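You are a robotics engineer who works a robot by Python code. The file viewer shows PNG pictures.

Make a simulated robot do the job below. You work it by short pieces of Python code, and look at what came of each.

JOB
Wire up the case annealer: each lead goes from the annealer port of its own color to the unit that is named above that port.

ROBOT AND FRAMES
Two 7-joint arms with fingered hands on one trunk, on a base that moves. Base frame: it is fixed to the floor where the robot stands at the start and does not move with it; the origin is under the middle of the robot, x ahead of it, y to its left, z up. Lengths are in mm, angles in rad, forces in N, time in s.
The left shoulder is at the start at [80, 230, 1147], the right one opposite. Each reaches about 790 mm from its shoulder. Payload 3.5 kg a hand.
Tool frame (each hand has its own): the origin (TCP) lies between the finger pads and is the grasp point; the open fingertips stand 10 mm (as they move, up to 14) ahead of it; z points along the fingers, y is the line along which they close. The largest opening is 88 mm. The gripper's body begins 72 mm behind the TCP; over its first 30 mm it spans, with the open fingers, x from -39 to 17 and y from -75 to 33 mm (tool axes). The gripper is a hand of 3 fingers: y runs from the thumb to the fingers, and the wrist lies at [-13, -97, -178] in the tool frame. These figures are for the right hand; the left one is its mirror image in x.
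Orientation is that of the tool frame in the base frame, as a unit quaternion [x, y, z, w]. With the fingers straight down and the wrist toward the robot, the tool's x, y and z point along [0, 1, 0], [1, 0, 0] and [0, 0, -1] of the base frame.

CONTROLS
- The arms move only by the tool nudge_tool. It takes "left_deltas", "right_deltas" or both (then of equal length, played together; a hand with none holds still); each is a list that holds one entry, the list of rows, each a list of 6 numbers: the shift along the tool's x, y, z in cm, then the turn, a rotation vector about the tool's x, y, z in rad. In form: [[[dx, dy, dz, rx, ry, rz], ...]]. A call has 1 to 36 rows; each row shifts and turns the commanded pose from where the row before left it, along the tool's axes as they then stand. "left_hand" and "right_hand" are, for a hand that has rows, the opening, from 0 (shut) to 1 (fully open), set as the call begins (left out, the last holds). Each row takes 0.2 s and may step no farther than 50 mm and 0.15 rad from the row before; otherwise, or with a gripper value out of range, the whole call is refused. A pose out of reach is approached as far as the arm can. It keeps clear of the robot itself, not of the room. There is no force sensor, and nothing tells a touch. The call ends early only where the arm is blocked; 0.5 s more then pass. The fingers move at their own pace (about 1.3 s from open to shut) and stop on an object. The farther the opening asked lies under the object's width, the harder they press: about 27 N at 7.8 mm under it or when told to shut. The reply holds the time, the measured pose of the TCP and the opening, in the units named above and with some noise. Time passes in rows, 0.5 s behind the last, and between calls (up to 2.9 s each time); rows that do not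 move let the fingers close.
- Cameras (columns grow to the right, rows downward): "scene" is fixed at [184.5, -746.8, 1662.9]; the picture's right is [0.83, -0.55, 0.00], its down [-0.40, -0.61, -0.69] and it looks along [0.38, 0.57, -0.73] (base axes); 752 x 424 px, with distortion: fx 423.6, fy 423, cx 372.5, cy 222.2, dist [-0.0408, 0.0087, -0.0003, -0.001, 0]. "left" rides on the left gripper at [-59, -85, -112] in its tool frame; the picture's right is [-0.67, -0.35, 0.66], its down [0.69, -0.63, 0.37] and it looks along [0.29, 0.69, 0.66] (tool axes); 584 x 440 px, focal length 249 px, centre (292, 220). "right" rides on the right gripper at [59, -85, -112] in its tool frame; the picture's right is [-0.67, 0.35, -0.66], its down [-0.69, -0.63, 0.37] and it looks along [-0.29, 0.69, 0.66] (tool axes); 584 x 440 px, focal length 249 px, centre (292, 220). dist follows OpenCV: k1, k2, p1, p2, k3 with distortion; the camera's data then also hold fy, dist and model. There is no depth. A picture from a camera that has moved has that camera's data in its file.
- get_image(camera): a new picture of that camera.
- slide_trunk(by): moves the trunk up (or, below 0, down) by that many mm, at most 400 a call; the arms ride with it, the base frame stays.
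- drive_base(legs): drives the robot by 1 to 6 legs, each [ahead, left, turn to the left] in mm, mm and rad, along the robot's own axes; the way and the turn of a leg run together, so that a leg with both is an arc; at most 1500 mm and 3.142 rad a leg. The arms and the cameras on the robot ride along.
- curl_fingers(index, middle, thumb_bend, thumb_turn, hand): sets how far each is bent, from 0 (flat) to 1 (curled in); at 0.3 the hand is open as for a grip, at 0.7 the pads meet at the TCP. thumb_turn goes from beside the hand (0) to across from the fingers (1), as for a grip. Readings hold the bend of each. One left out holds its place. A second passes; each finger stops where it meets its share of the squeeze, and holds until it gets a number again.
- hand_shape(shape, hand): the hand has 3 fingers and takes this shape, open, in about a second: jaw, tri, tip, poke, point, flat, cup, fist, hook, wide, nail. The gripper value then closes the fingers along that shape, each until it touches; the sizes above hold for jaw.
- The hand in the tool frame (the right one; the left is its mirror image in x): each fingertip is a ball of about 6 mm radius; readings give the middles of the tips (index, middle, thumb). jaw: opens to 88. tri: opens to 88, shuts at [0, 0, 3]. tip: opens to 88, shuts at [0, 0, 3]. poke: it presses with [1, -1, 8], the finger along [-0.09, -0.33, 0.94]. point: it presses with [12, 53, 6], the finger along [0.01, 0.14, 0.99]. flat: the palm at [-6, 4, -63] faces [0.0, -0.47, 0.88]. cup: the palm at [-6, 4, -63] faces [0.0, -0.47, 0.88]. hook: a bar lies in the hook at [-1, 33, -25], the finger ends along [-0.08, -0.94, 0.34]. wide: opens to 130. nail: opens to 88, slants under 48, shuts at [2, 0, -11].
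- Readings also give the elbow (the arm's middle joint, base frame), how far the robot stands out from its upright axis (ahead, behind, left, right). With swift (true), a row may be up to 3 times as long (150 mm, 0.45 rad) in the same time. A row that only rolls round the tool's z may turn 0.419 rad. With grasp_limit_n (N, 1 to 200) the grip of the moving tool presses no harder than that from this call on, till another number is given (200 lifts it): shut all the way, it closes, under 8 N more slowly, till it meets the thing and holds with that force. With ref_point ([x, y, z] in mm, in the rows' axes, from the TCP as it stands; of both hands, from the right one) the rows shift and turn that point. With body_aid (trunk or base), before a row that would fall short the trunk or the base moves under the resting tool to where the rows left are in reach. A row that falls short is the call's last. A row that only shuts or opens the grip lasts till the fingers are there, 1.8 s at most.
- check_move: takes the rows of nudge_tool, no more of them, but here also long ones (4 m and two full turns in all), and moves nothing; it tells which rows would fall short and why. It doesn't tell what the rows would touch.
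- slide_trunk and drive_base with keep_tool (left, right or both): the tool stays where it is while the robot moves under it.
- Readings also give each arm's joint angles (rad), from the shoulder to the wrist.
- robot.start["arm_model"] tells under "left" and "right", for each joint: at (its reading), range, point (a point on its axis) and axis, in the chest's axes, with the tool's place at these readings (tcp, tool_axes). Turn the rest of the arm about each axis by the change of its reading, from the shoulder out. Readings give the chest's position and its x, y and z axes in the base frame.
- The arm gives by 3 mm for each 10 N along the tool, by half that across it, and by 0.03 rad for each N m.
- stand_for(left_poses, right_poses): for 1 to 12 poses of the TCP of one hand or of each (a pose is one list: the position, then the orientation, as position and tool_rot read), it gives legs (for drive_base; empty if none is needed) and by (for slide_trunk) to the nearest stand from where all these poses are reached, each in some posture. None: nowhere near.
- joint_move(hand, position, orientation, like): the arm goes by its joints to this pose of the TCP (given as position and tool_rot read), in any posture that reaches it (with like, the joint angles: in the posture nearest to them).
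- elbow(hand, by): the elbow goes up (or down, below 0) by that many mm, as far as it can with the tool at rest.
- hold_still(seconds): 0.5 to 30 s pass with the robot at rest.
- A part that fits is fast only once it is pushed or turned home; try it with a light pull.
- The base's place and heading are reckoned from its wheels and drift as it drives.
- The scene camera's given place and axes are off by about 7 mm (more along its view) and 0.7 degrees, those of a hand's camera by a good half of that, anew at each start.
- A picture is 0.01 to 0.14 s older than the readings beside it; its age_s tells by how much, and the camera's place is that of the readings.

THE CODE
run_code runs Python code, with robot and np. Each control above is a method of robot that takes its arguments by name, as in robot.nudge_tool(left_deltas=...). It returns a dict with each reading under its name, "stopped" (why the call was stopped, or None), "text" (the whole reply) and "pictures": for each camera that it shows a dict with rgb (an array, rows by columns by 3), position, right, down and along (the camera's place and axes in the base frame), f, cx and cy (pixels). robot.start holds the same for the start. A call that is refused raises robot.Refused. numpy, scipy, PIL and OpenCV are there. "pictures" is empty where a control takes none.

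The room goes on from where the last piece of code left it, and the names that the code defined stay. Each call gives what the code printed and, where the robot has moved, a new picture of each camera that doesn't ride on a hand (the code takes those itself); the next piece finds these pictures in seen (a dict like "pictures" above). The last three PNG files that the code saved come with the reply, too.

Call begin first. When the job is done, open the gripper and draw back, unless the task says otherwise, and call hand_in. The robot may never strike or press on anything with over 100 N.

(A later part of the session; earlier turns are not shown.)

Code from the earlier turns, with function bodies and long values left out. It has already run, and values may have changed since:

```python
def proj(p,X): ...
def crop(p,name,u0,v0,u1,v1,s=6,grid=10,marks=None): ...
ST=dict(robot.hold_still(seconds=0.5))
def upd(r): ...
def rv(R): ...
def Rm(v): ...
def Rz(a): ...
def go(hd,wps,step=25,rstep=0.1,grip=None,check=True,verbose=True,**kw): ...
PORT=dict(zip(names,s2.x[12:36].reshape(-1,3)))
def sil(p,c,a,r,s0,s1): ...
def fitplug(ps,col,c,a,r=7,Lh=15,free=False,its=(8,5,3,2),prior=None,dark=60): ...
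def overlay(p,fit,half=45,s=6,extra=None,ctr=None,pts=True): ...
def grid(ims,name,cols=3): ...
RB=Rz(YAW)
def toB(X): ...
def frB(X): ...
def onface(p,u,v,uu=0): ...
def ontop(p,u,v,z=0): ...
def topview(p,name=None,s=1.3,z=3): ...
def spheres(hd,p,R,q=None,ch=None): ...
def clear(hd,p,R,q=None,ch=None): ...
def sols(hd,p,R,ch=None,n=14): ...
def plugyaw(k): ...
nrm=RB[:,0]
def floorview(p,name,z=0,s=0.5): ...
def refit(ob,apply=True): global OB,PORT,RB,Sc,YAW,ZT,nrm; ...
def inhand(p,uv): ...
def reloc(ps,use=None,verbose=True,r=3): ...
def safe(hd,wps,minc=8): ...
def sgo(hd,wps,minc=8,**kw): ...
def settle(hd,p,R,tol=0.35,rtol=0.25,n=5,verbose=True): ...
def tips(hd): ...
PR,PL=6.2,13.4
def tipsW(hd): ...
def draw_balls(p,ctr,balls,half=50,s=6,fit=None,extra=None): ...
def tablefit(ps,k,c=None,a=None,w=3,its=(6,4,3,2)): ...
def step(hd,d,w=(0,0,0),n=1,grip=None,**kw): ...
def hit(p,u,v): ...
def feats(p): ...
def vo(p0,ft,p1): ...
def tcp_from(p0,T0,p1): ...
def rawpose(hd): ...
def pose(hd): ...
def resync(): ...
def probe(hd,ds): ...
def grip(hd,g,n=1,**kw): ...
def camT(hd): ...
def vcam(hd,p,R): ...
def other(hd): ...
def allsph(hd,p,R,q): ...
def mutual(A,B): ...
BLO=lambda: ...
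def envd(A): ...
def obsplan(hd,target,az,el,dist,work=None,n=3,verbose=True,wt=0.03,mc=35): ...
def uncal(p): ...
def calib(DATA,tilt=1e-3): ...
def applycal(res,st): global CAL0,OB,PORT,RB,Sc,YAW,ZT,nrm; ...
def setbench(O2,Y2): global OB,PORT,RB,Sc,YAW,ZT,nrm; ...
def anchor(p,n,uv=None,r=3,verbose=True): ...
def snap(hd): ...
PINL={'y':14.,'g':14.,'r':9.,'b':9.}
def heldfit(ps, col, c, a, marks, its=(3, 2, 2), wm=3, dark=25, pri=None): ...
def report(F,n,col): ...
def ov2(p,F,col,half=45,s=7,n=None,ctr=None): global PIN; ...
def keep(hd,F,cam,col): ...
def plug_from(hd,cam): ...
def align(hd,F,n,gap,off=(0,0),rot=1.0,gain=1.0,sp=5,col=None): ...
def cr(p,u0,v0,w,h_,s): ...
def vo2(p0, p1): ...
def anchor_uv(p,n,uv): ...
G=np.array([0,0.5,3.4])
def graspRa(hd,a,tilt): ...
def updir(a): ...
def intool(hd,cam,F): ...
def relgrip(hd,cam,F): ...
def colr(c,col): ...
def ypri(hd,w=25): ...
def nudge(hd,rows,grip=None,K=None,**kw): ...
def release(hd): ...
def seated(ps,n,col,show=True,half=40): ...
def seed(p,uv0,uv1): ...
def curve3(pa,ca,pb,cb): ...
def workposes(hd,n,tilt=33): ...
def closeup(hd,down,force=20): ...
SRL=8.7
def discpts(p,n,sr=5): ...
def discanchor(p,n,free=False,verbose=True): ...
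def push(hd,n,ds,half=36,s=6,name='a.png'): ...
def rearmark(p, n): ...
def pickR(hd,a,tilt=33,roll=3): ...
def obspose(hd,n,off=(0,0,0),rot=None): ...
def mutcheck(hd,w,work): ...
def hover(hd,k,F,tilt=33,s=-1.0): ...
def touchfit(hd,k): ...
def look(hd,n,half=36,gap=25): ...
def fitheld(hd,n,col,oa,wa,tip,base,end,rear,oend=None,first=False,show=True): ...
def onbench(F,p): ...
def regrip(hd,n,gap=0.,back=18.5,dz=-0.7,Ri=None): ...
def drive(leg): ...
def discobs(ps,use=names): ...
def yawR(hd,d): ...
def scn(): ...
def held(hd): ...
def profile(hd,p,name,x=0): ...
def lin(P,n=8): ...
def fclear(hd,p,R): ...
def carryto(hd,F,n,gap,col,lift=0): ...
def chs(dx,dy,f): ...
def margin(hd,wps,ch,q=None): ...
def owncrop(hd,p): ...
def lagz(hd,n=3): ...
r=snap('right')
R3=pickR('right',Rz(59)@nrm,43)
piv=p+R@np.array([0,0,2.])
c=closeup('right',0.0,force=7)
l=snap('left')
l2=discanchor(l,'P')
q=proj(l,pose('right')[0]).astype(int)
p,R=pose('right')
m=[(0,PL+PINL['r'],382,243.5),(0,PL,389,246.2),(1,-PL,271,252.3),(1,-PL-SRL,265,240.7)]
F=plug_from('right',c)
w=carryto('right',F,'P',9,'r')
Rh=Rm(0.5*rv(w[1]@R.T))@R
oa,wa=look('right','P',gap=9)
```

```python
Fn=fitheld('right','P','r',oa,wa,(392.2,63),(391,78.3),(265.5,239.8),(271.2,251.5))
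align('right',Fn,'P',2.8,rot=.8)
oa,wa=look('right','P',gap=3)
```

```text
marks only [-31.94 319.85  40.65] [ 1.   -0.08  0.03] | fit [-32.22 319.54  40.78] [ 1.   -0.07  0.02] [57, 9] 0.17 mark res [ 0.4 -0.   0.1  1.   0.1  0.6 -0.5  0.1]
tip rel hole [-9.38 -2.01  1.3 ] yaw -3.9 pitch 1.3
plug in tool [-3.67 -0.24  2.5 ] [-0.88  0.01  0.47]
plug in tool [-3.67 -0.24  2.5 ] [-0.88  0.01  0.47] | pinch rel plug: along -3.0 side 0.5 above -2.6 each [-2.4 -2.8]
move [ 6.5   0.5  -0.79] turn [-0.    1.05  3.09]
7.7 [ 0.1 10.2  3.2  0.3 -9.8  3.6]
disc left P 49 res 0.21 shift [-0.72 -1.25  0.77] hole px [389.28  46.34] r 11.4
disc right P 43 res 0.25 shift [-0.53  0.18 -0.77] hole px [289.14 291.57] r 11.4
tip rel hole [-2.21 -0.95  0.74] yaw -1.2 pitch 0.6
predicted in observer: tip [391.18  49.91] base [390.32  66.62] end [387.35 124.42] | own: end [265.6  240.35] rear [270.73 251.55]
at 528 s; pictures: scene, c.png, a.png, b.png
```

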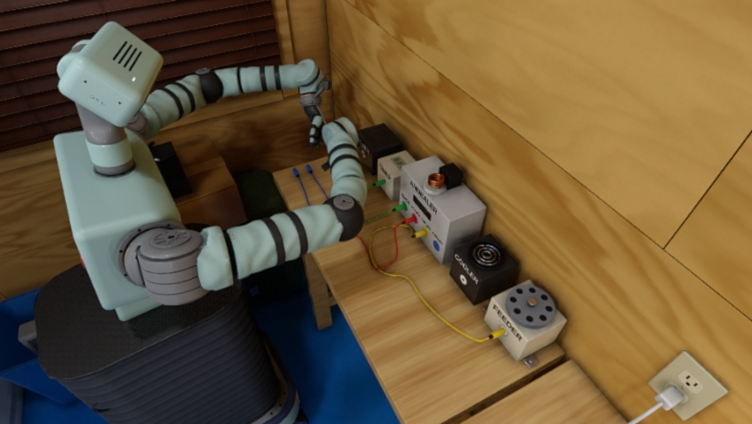

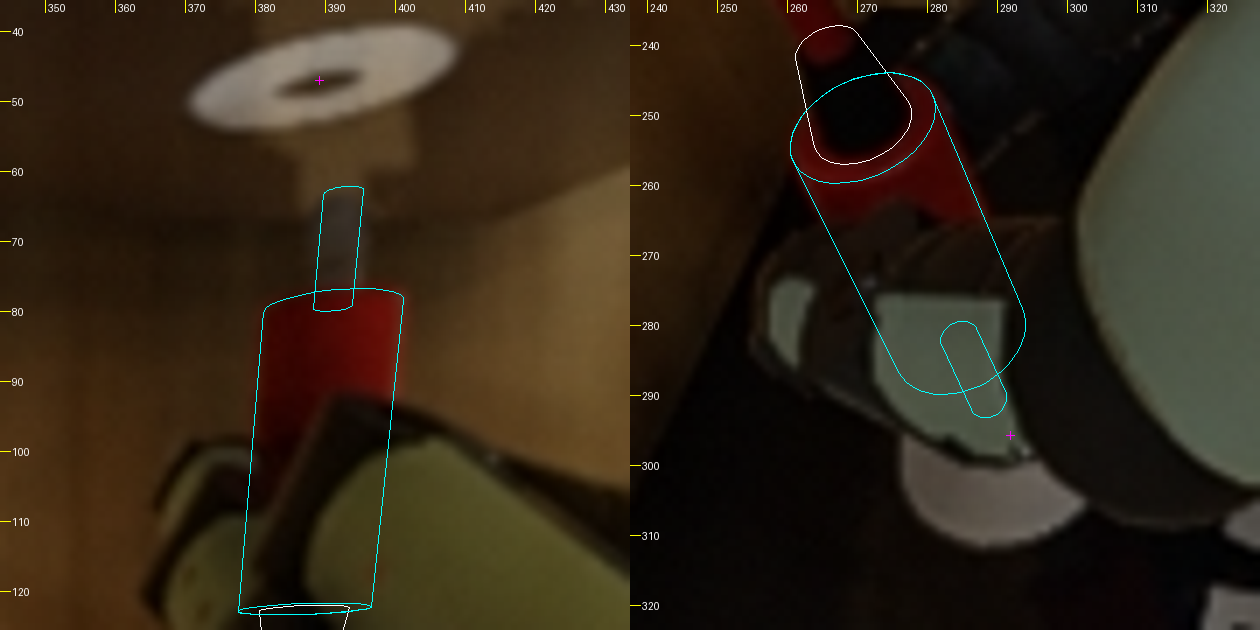

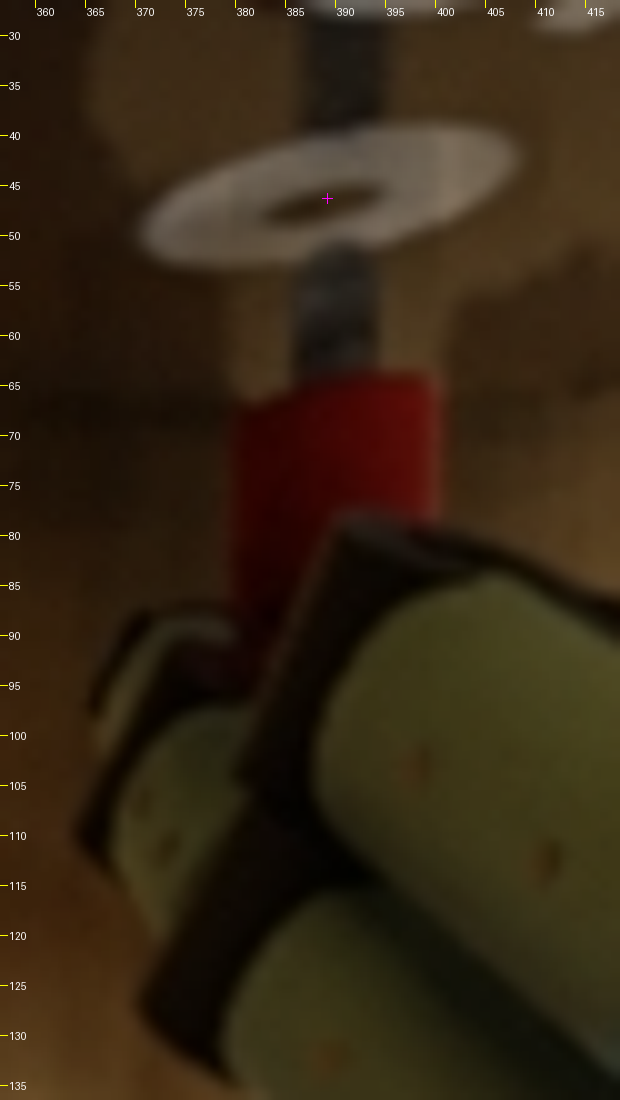

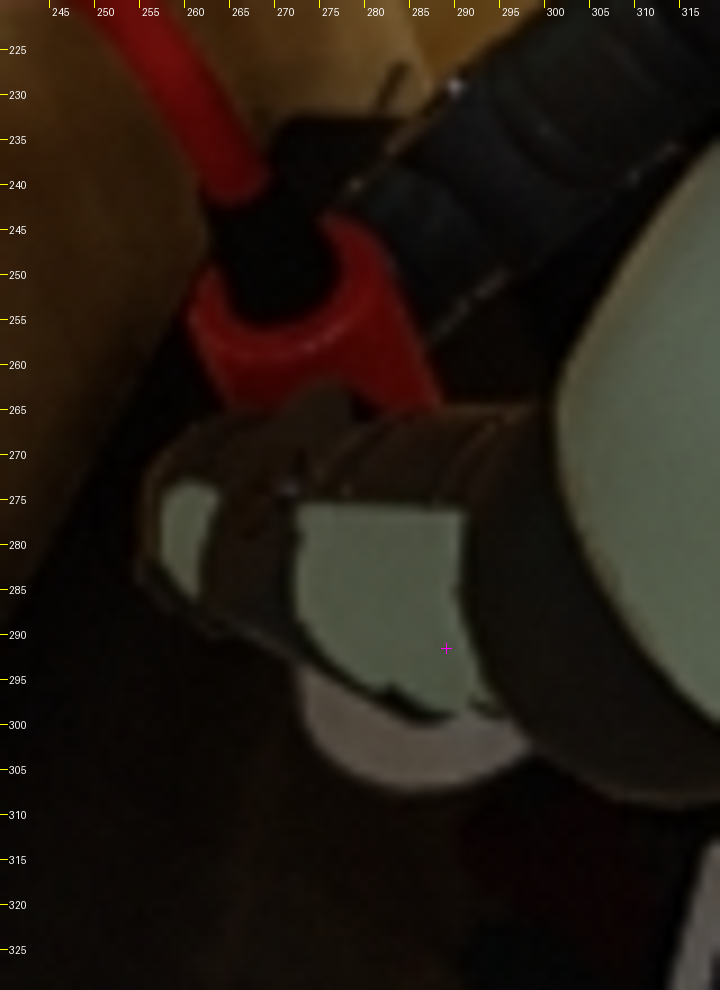

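```python
Fn=fitheld('right','P','r',oa,wa,(390.6,50),(390,65.3),(265.5,239.8),(271.2,251.5),show=False)
align('right',Fn,'P',1.5,rot=.5)
a,b=push('right','P',[0,2.5,2,2,2],half=30,s=5)
```

```text
marks only [-24.65 319.87  40.11] [ 1.   -0.04  0.01] | fit [-25.36 319.74  40.92] [1.   0.01 0.02] [55, 8] 0.14 mark res [ 0.  -0.   0.1  1.5  0.1  0.8 -0.2  0. ]
tip rel hole [-2.47 -0.03  1.32] yaw 0.6 pitch 1.0
plug in tool [-3.65 -0.01  2.  ] [-0.88  0.04  0.47]
plug in tool [-3.65 -0.01  2.  ] [-0.88  0.04  0.47] | pinch rel plug: along -2.7 side 0.3 above -3.0 each [-2.8 -3.3]
move [ 0.97  0.17 -1.08] turn [ 0.    0.5  -0.28]
cmd 0 read [0. 0. 0.] lag [-0.38 -0.15  0.15] w 7.7
cmd 2.5 read [ 1.55 -0.32  1.1 ] lag [ 0.57  0.18 -0.95] w 7.7
cmd 4.5 read [ 4.58 -0.48 -0.2 ] lag [-0.47  0.33  0.35] w 7.7
cmd 6.5 read [ 5.88  0.48 -0.1 ] lag [ 0.23 -0.62  0.25] w 8.4
cmd 8.5 read [ 7.66 -0.12  0.2 ] lag [ 0.45 -0.02 -0.05] w 8.3
at 531 s; pictures: scene, a.png
```

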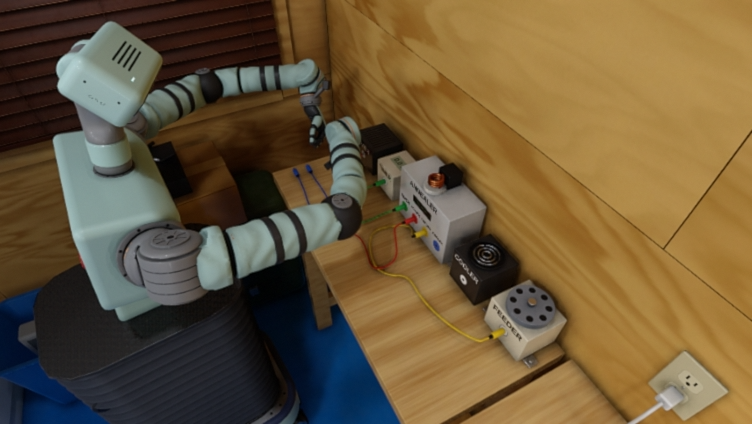

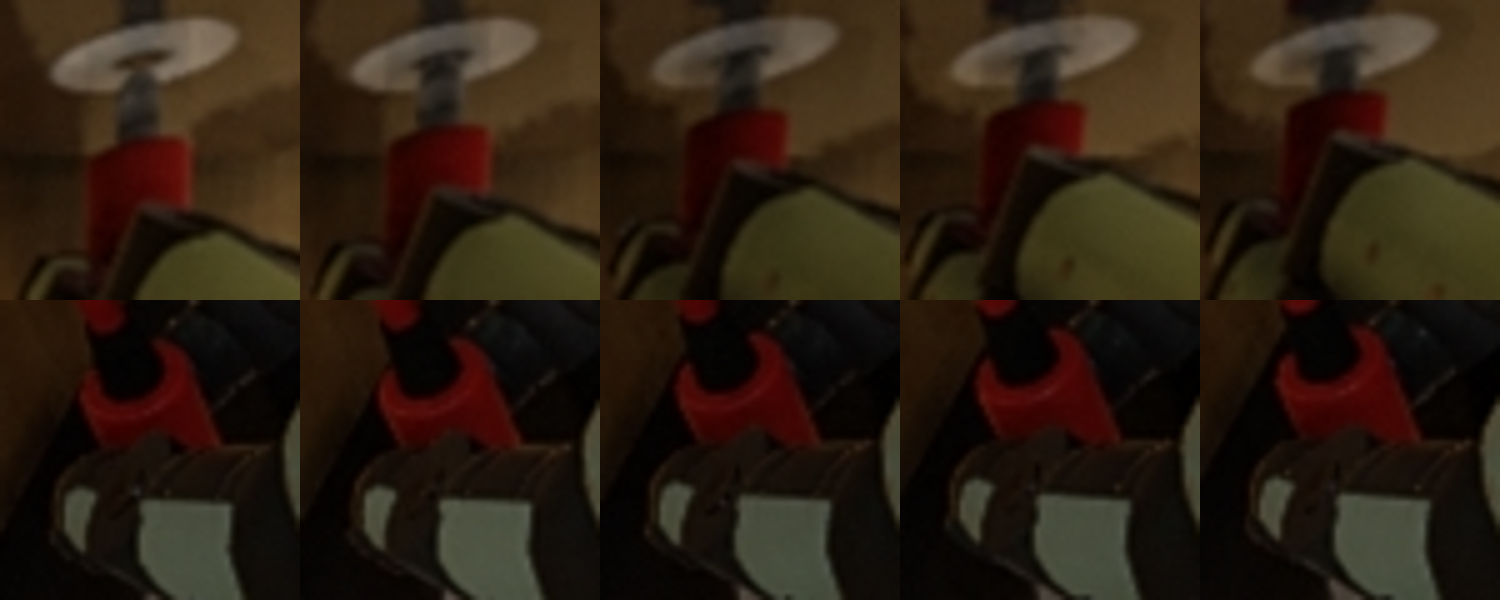

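```python
grip('right',0.0,grasp_limit_n=22);upd(robot.hold_still(seconds=0.6));print(ST['right_grip_width'],clear('right',*pose('right')))
a,b=push('right','P',[0,2.5,2.5,2,2],half=30,s=5)
```

```text
width 5.7 tips [[2.2, 11.3, 4.3], [-6.7, -3.1, -47.3], [1.1, -9.4, 0.7]]
5.2 (np.float64(16.8), 'mid', 'P')
cmd 0 read [0. 0. 0.] lag [0.22 0.25 0.05] w 5.2
cmd 2.5 read [1.65 0.49 0.5 ] lag [ 1.07 -0.24 -0.45] w 5.0
cmd 5.0 read [ 1.14 -0.27  0.6 ] lag [ 4.08  0.52 -0.55] w 5.0
cmd 7.0 read [2.67 0.41 0.2 ] lag [ 4.55 -0.16 -0.15] w 5.1
cmd 9.0 read [ 4.34 -0.1   1.  ] lag [ 4.88  0.36 -0.95] w 5.3
at 535 s; pictures: scene, a.png
```

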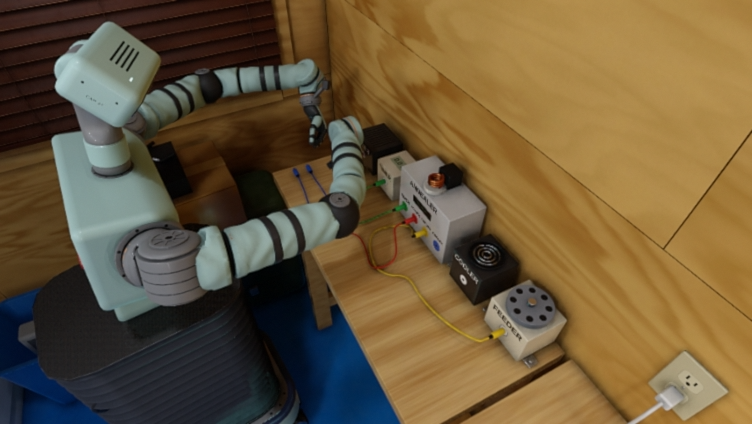

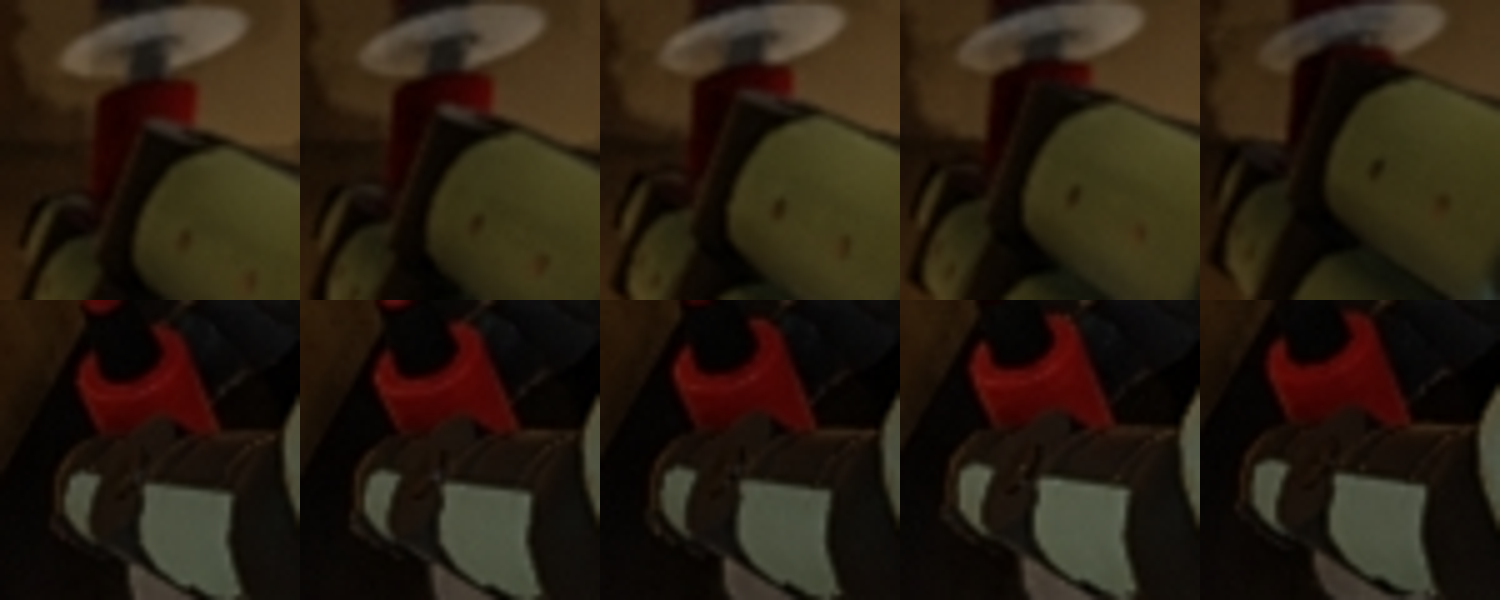

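```python
a,b=push('right','P',[2,2],half=30,s=6,name='b.png')
step('right',-nrm*5.5,n=2,K=0);release('right')
o2,w2=discanchor(snap('left'),'P'),discanchor(snap('right'),'P');print(rearmark(o2,'P'))
grid(seated([o2,w2],'P','r'),'a.png',2)
grid([o2['rgb'],w2['rgb']],'c.png',2)
```

```text
cmd 2 read [2.54 0.7  0.8 ] lag [ 4.34 -0.34 -1.75] w 5.3
cmd 4 read [2.91 0.94 1.  ] lag [ 5.97 -0.58 -1.95] w 5.3
width 28.4 tips [[-0.1, 21.0, 3.9], [-7.0, -2.9, -38.9], [-0.3, -21.7, 2.6]]
disc left P 66 res 0.22 shift [-1.26 -0.07 -0.4 ] hole px [389.12  46.62] r 11.4
disc right P 59 res 0.24 shift [-0.51 -0.13 -0.72] hole px [239.21 296.4 ] r 11.4
28.250000000000117
gap 0.9460455956408814 off [ 1.08 -0.27] [ 1.   -0.07  0.01] [115, 32]
at 541 s; pictures: scene, b.png, a.png, c.png
```

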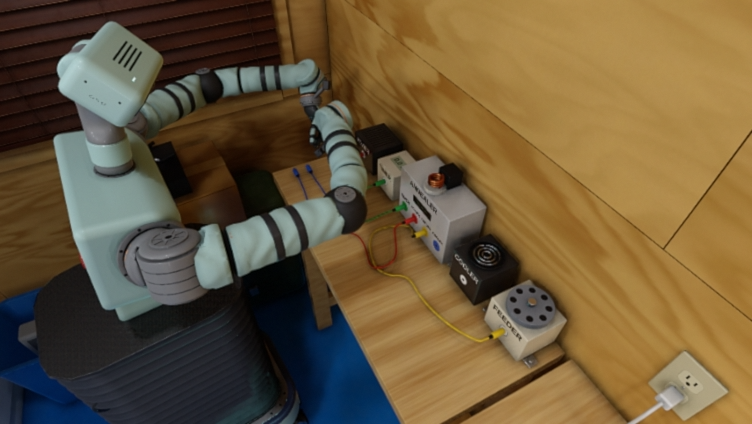

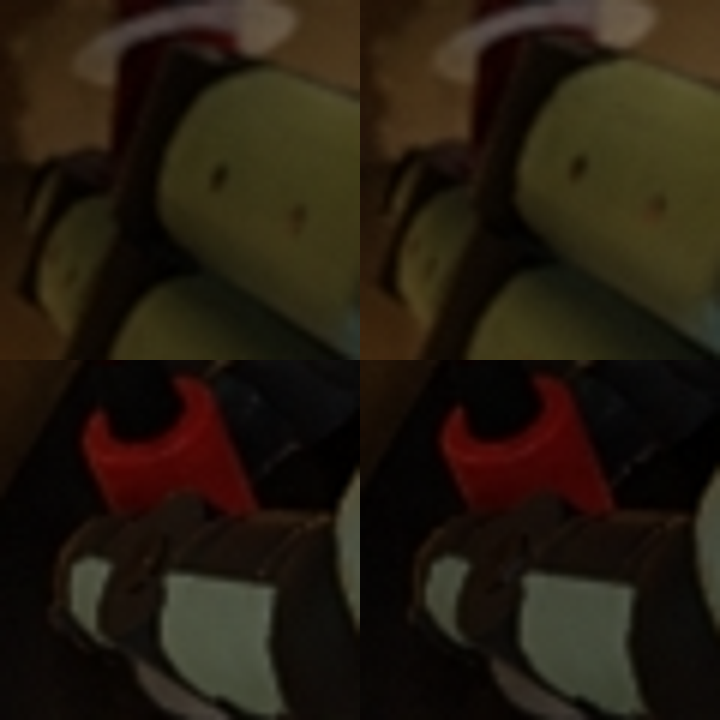

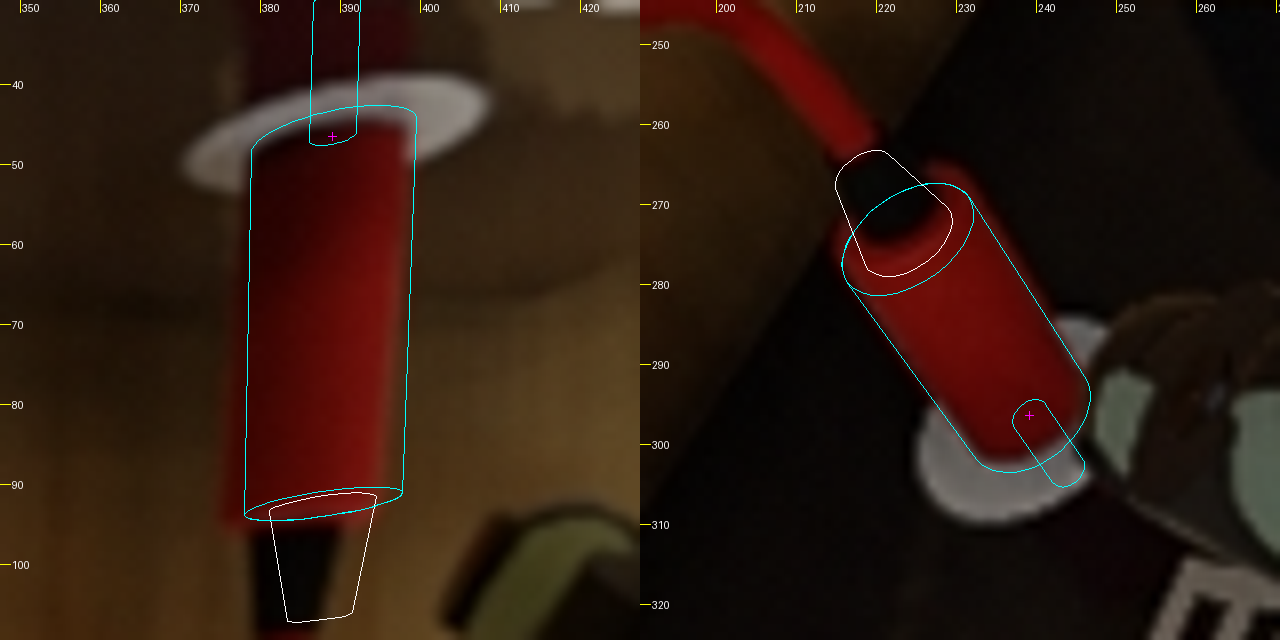

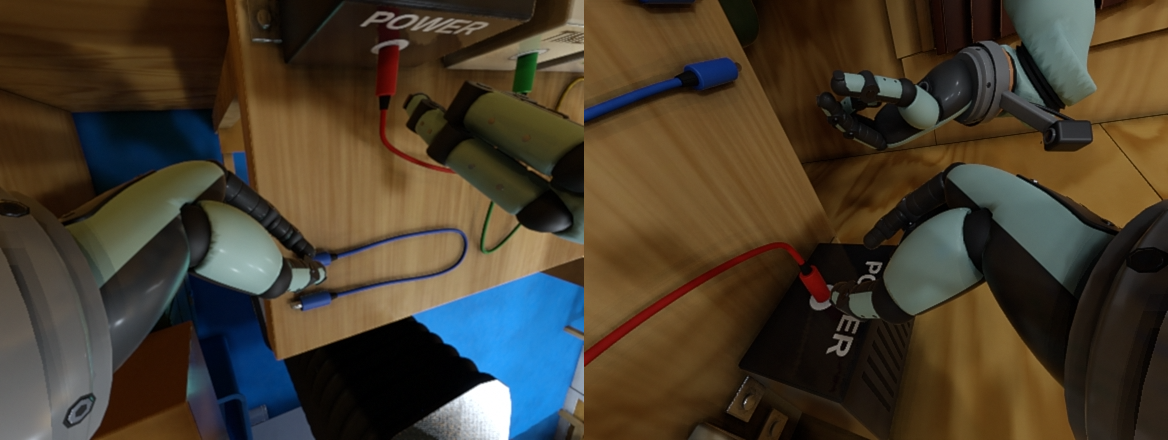

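```python
regrip('right','P',gap=0.9,back=19,dz=-1.0)
```

```text
right at [688.4  106.88 907.86] err [ 0.   -0.63 -0.35] [-0.   -0.19  0.07] q [1.541, 0.428, -1.19, 1.29, 1.283, -0.887, -0.11]
   clear (np.float64(21.4), 'mid', 'P') elbow [-226.  -48.  208.]
right at [688.82 106.12 902.3 ] err [-0.42  0.14  0.21] [0.11 0.01 0.03] q [1.531, 0.426, -1.194, 1.286, 1.265, -0.88, -0.113]
disc right P 13 res 0.15 shift [-0.72  1.21  0.22] hole px [283.07 284.9 ] r 11.4
disc left P 39 res 0.14 shift [-1.14 -0.31 -0.17] hole px [388.65  47.11] r 11.4
plug in tool [-5.77 -0.05  4.93] [-0.84  0.    0.54] | pinch rel plug: along -6.0 side -0.7 above -1.8 each [-2.7 -0.8]
[[-19.63  17.32  -1.47]
 [-19.91 -20.12  -0.84]]
at 543 s; pictures: scene, a.png
```

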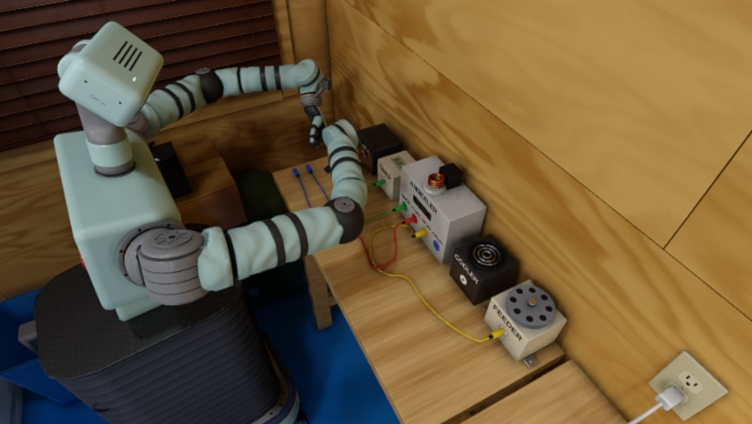

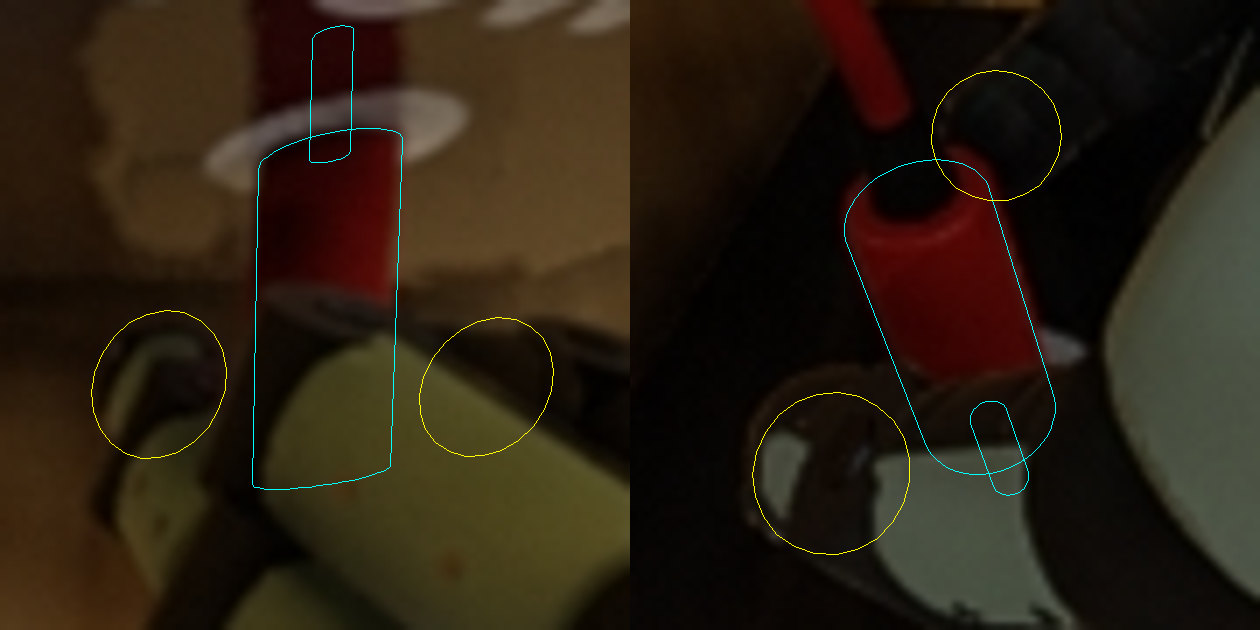

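```python
step('right',RB@[0,0,0.6],n=1,K=0)
grip('right',0.0,grasp_limit_n=27);upd(robot.hold_still(seconds=0.6))
a,b=push('right','P',[0,3,3,2],half=30,s=6,name='b.png')
step('right',-nrm*3.5,n=2,K=0);print((pose('right')[0]-rawpose('right')[0])@RB);release('right')
o2,w2=discanchor(snap('left'),'P'),discanchor(snap('right'),'P');print(rearmark(o2,'P'))
grid(seated([o2,w2],'P','r'),'a.png',2)
```

```text
width 4.9 tips [[1.7, 8.7, 2.9], [-7.2, -3.2, -45.1], [0.5, -9.6, 1.8]]
cmd 0 read [0. 0. 0.] lag [ 0.96 -0.27 -0.3 ] w 4.9
cmd 3 read [ 0.75 -0.42  1.  ] lag [ 3.21  0.14 -1.3 ] w 4.8
cmd 6 read [3.98 2.17 1.3 ] lag [ 2.98 -2.44 -1.6 ] w 4.7
cmd 8 read [4.39 2.12 1.5 ] lag [ 4.58 -2.39 -1.8 ] w 4.7
[ 1.83 -1.9  -1.6 ]
width 31.2 tips [[0.1, 20.8, 3.5], [-7.9, -4.1, -39.6], [0.1, -21.5, 1.7]]
disc left P 71 res 0.25 shift [-2.46 -1.41  0.28] hole px [389.15  46.9 ] r 11.4
disc right P 69 res 0.2 shift [-0.92  0.12 -1.14] hole px [232.58 294.96] r 11.4
29.600000000000136
gap 1.665755767162426 off [-0.11 -0.4 ] [ 1.   -0.03 -0.  ] [118, 36]
at 552 s; pictures: scene, b.png, a.png
```

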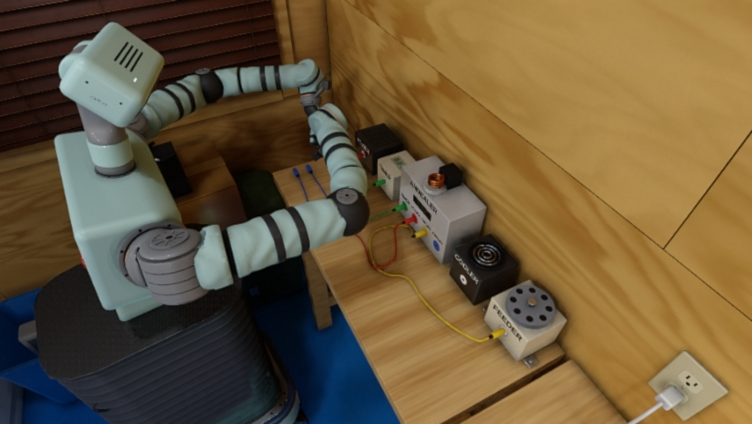

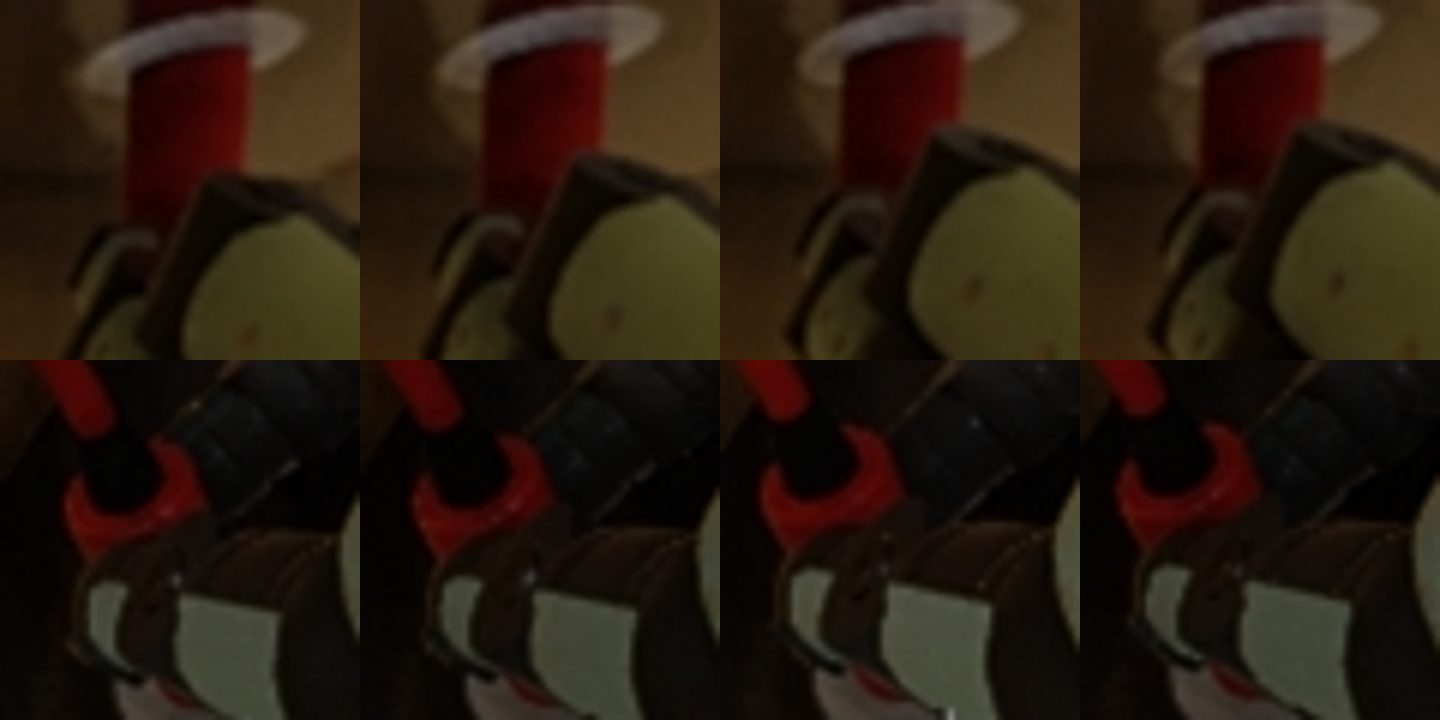

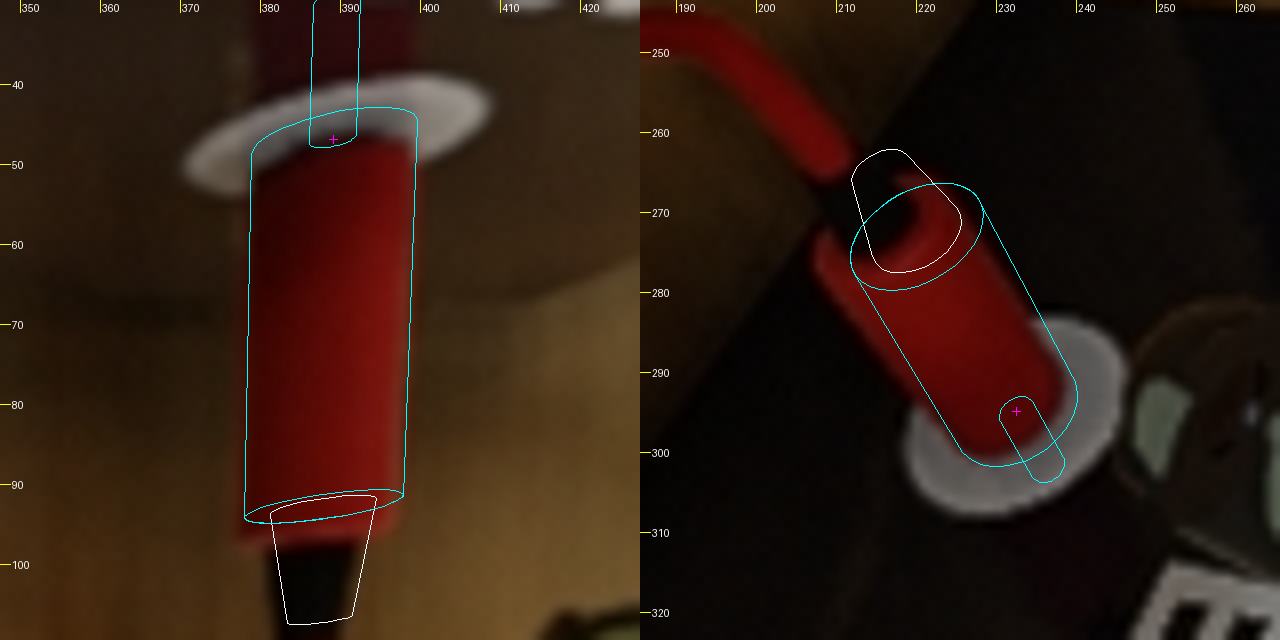

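```python
regrip('right','P',gap=1.7,back=18,dz=-1.8)
print(lagz('right'))
```

```text
right at [688.42 105.98 906.8 ] err [ 0.18  0.25 -0.09] [-0.02  0.02 -0.01] q [1.545, 0.442, -1.204, 1.311, 1.267, -0.876, -0.093]
   clear (np.float64(21.4), 'mid', 'P') elbow [-224.  -50.  209.]
right at [688.39 105.95 901.47] err [0.21 0.28 0.24] [-0.02  0.02 -0.01] q [1.534, 0.435, -1.208, 1.302, 1.255, -0.866, -0.094]
disc right P 14 res 0.19 shift [-0.43  0.93  0.42] hole px [283.64 285.57] r 11.4
disc left P 37 res 0.11 shift [-2.61 -1.3   0.15] hole px [389.79  46.55] r 11.4
plug in tool [-6.    0.22  4.97] [-0.84  0.    0.55] | pinch rel plug: along -7.0 side -1.0 above -0.9 each [-2.2  0.3]
[[-20.35  16.1   -1.65]
 [-21.57 -19.37  -0.47]]
[0.61 0.73 0.1 ]
at 556 s; pictures: scene, a.png
```

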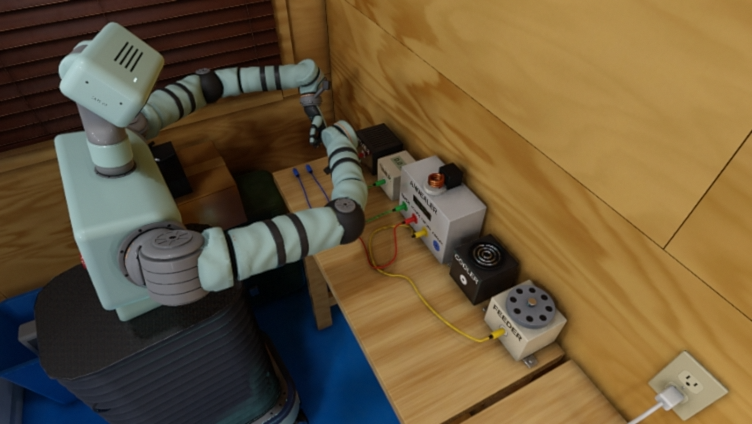

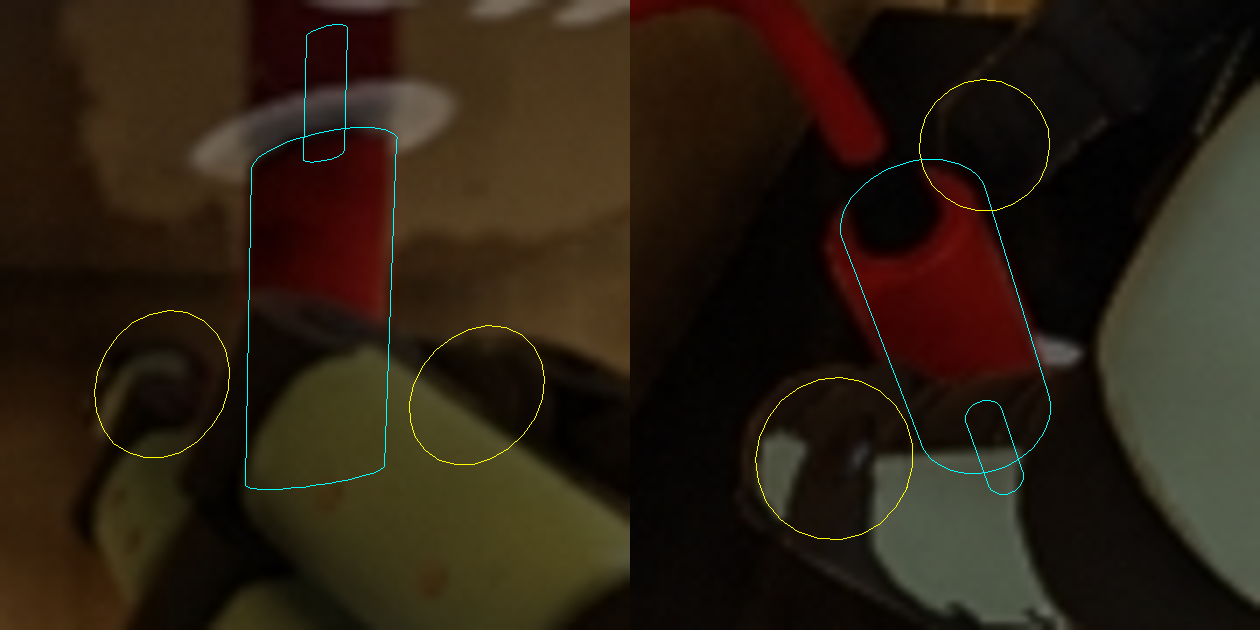

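```python
def sockfit(hd,n,col,gap,name='a.png'):
    o2,w2=discanchor(snap(other(hd)),n,verbose=False),discanchor(snap(hd),n,verbose=False)
    piv=PORT[n]+4*nrm
    F=fitplug([o2,w2],col,PORT[n]-(PL+gap)*nrm,nrm,PR,PL,its=(5,4,3,2),dark=25,prior=lambda c,a:np.cross(piv-c,a)*4)
    A=F['a']@RB;print('gap %.2f yaw %.1f pitch %.1f'%(-((F['c']+PL*F['a']-PORT[n])@nrm),np.degrees(A[1]),np.degrees(A[2])),F['n'],round(F['res'],2),'w',ST[hd+'_grip_width'],'lag',(pose(hd)[0]-rawpose(hd)[0])@RB)
    F0=dict(c=PORT[n]-PL*nrm,a=nrm,r=PR,Lh=PL)
    return F,[ov2(x,F0,col,36,6,n,F0['c']) for x in(o2,w2)]
F,i0=sockfit('right','P','r',1.7)
step('right',RB@[1.5,0,-1.3],n=1,K=0)
grip('right',0.0,grasp_limit_n=22);upd(robot.hold_still(seconds=0.6))
F,i1=sockfit('right','P','r',1.7)
step('right',RB@[1.0,0.3,1.6],n=1,K=0)
F,i2=sockfit('right','P','r',1.5)
grid([i0[0],i1[0],i2[0],i0[1],i1[1],i2[1]],'a.png',3)
```

```text
gap 1.99 yaw -1.6 pitch -4.5 [63, 8] 0.16 w 24.7 lag [0.61 0.73 0.07]
width 10.3 tips [[0.8, 10.4, 2.7], [-6.7, -3.0, -42.8], [-0.7, -8.7, 1.9]]
gap 0.91 yaw 3.4 pitch 1.3 [66, 1] 0.16 w 11.6 lag [-0.33 -0.76  1.47]
gap 0.87 yaw 3.5 pitch -0.7 [66, 2] 0.14 w 11.9 lag [-0.08 -1.86  0.77]
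at 559 s; pictures: scene, a.png
```

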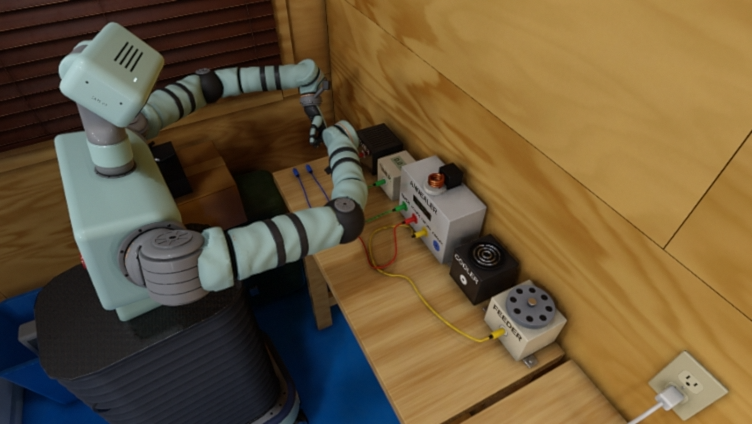

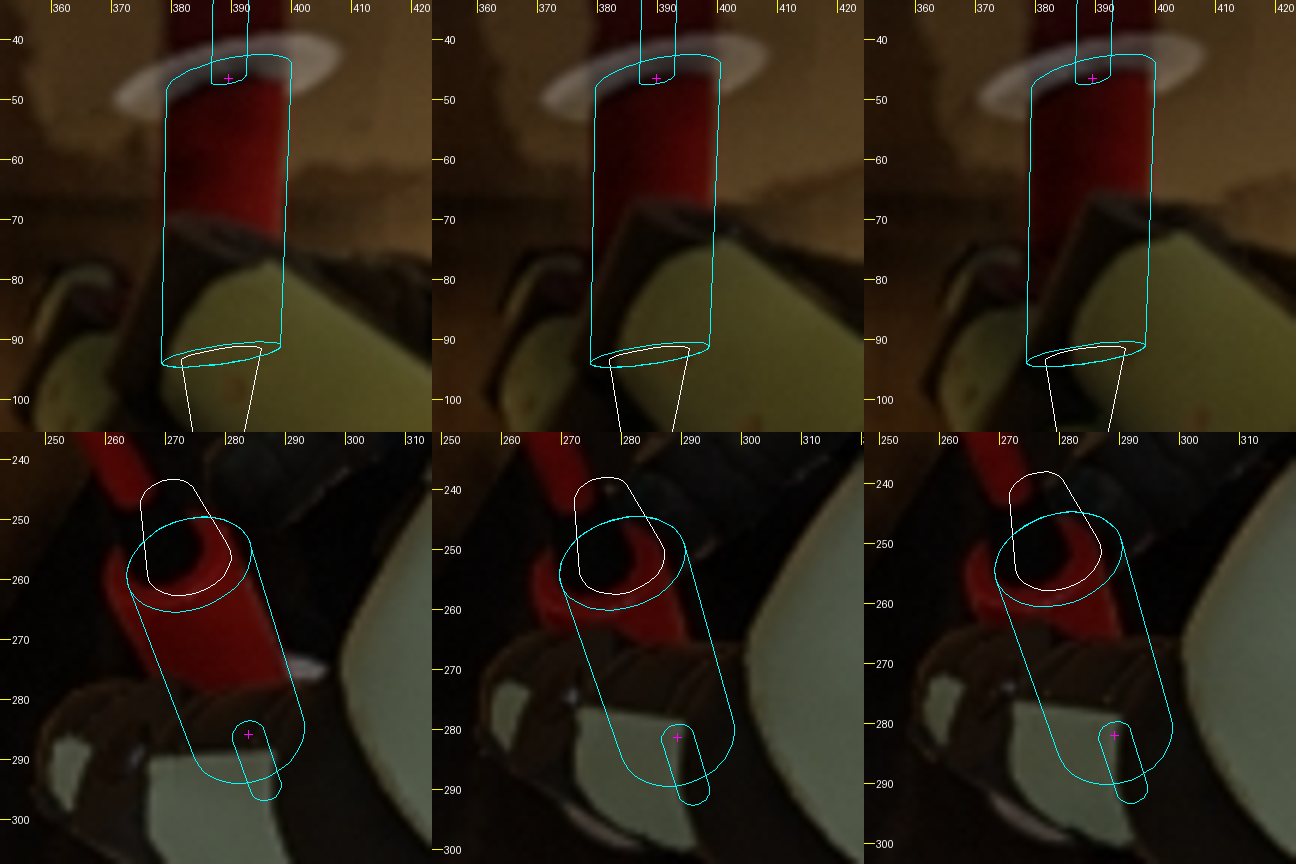

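```python
def bright(p,g=0.55):return dict(p,rgb=(255*(p['rgb']/255.)**g).astype(np.uint8))
o,w_=snap('left'),snap('right')
crop(bright(o),'a.png',340,25,460,145,8,10);crop(bright(w_),'b.png',230,200,340,320,8,10)
print(ST['right_bend'],tips('right'),ST['right_grip_width'],lagz('right',2),tips('right'),ST['right_grip_width'])
```

```text
[0.67, 1.0, 0.65, 1.0] [[  0.8  10.4   2.7]
 [ -7.8  -2.2 -50.8]
 [  0.9 -11.3   1.6]] 11.9 [ 0.02 -1.8   0.72] [[  0.8   9.    2.8]
 [ -7.8  -2.2 -50.8]
 [  1.8  -8.8   1.9]] 9.7
at 560 s; pictures: scene, a.png, b.png
```

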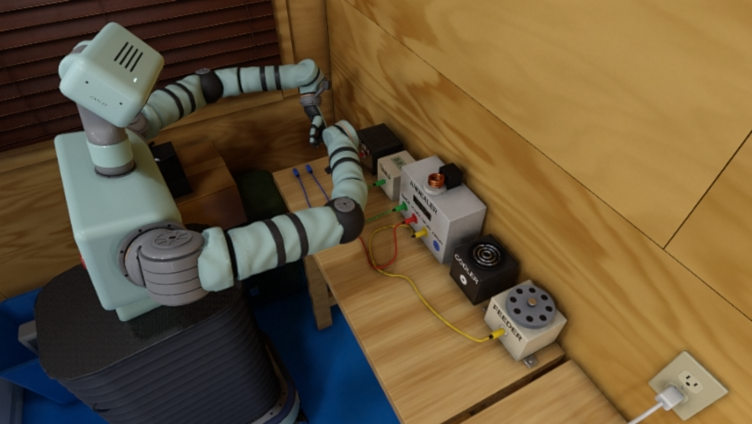

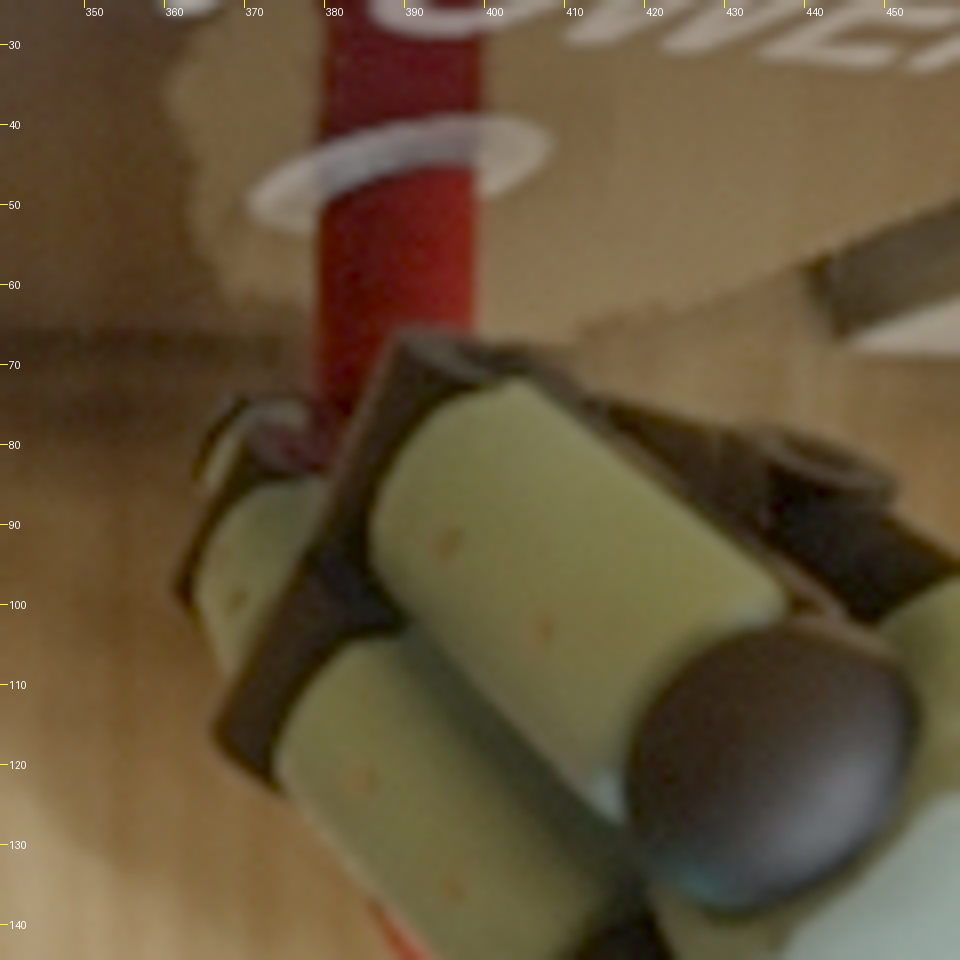

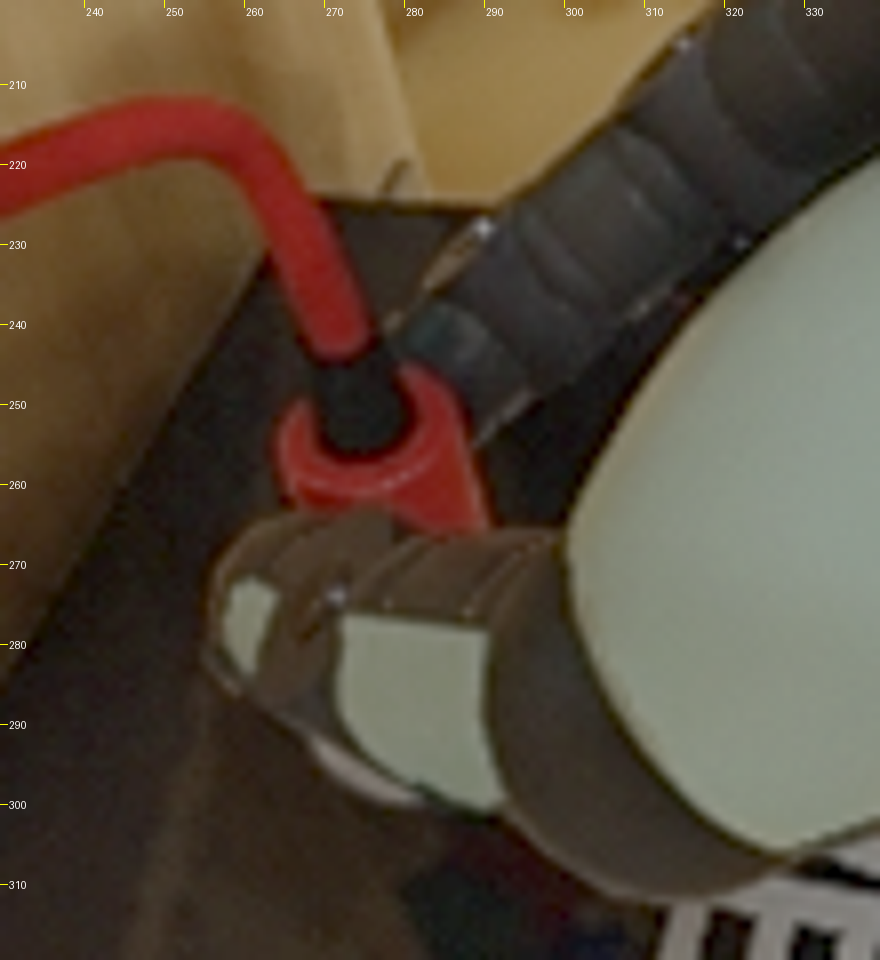

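```python
L0=np.array([0.6,0.5,0.1])
step('right',RB@[0.5,2.2,0.3],n=1,K=0);print(lagz('right',2)-L0,ST['right_grip_width'])
ims=[]
for d in(3,2.5,2):
    step('right',RB@[d,0,-0.25*d],n=2,K=0);lg=lagz('right',2)-L0;print(lg)
    F,i=sockfit('right','P','r',1.0);ims.append(i)
    if abs(lg[1])>0.7:step('right',RB@[0,-0.7*lg[1],0],n=1,K=0)
grid([i[0] for i in ims]+[i[1] for i in ims],'a.png',3)
```

```text
[ 0.07 -0.58  1.27] 8.7
[ 0.67 -0.71  1.32]
gap 1.22 yaw -5.4 pitch -7.2 [60, 2] 0.14 w 9.2 lag [ 1.27 -0.21  1.42]
[ 3.57 -1.02  0.09]
gap 1.12 yaw -6.1 pitch -7.2 [57, 4] 0.2 w 10.6 lag [ 4.17 -0.57  0.29]
[ 5.74 -1.8  -0.56]
gap 0.97 yaw -6.2 pitch -7.9 [47, 2] 0.1 w 10.9 lag [ 6.33 -1.25 -0.41]
at 568 s; pictures: scene, a.png
```

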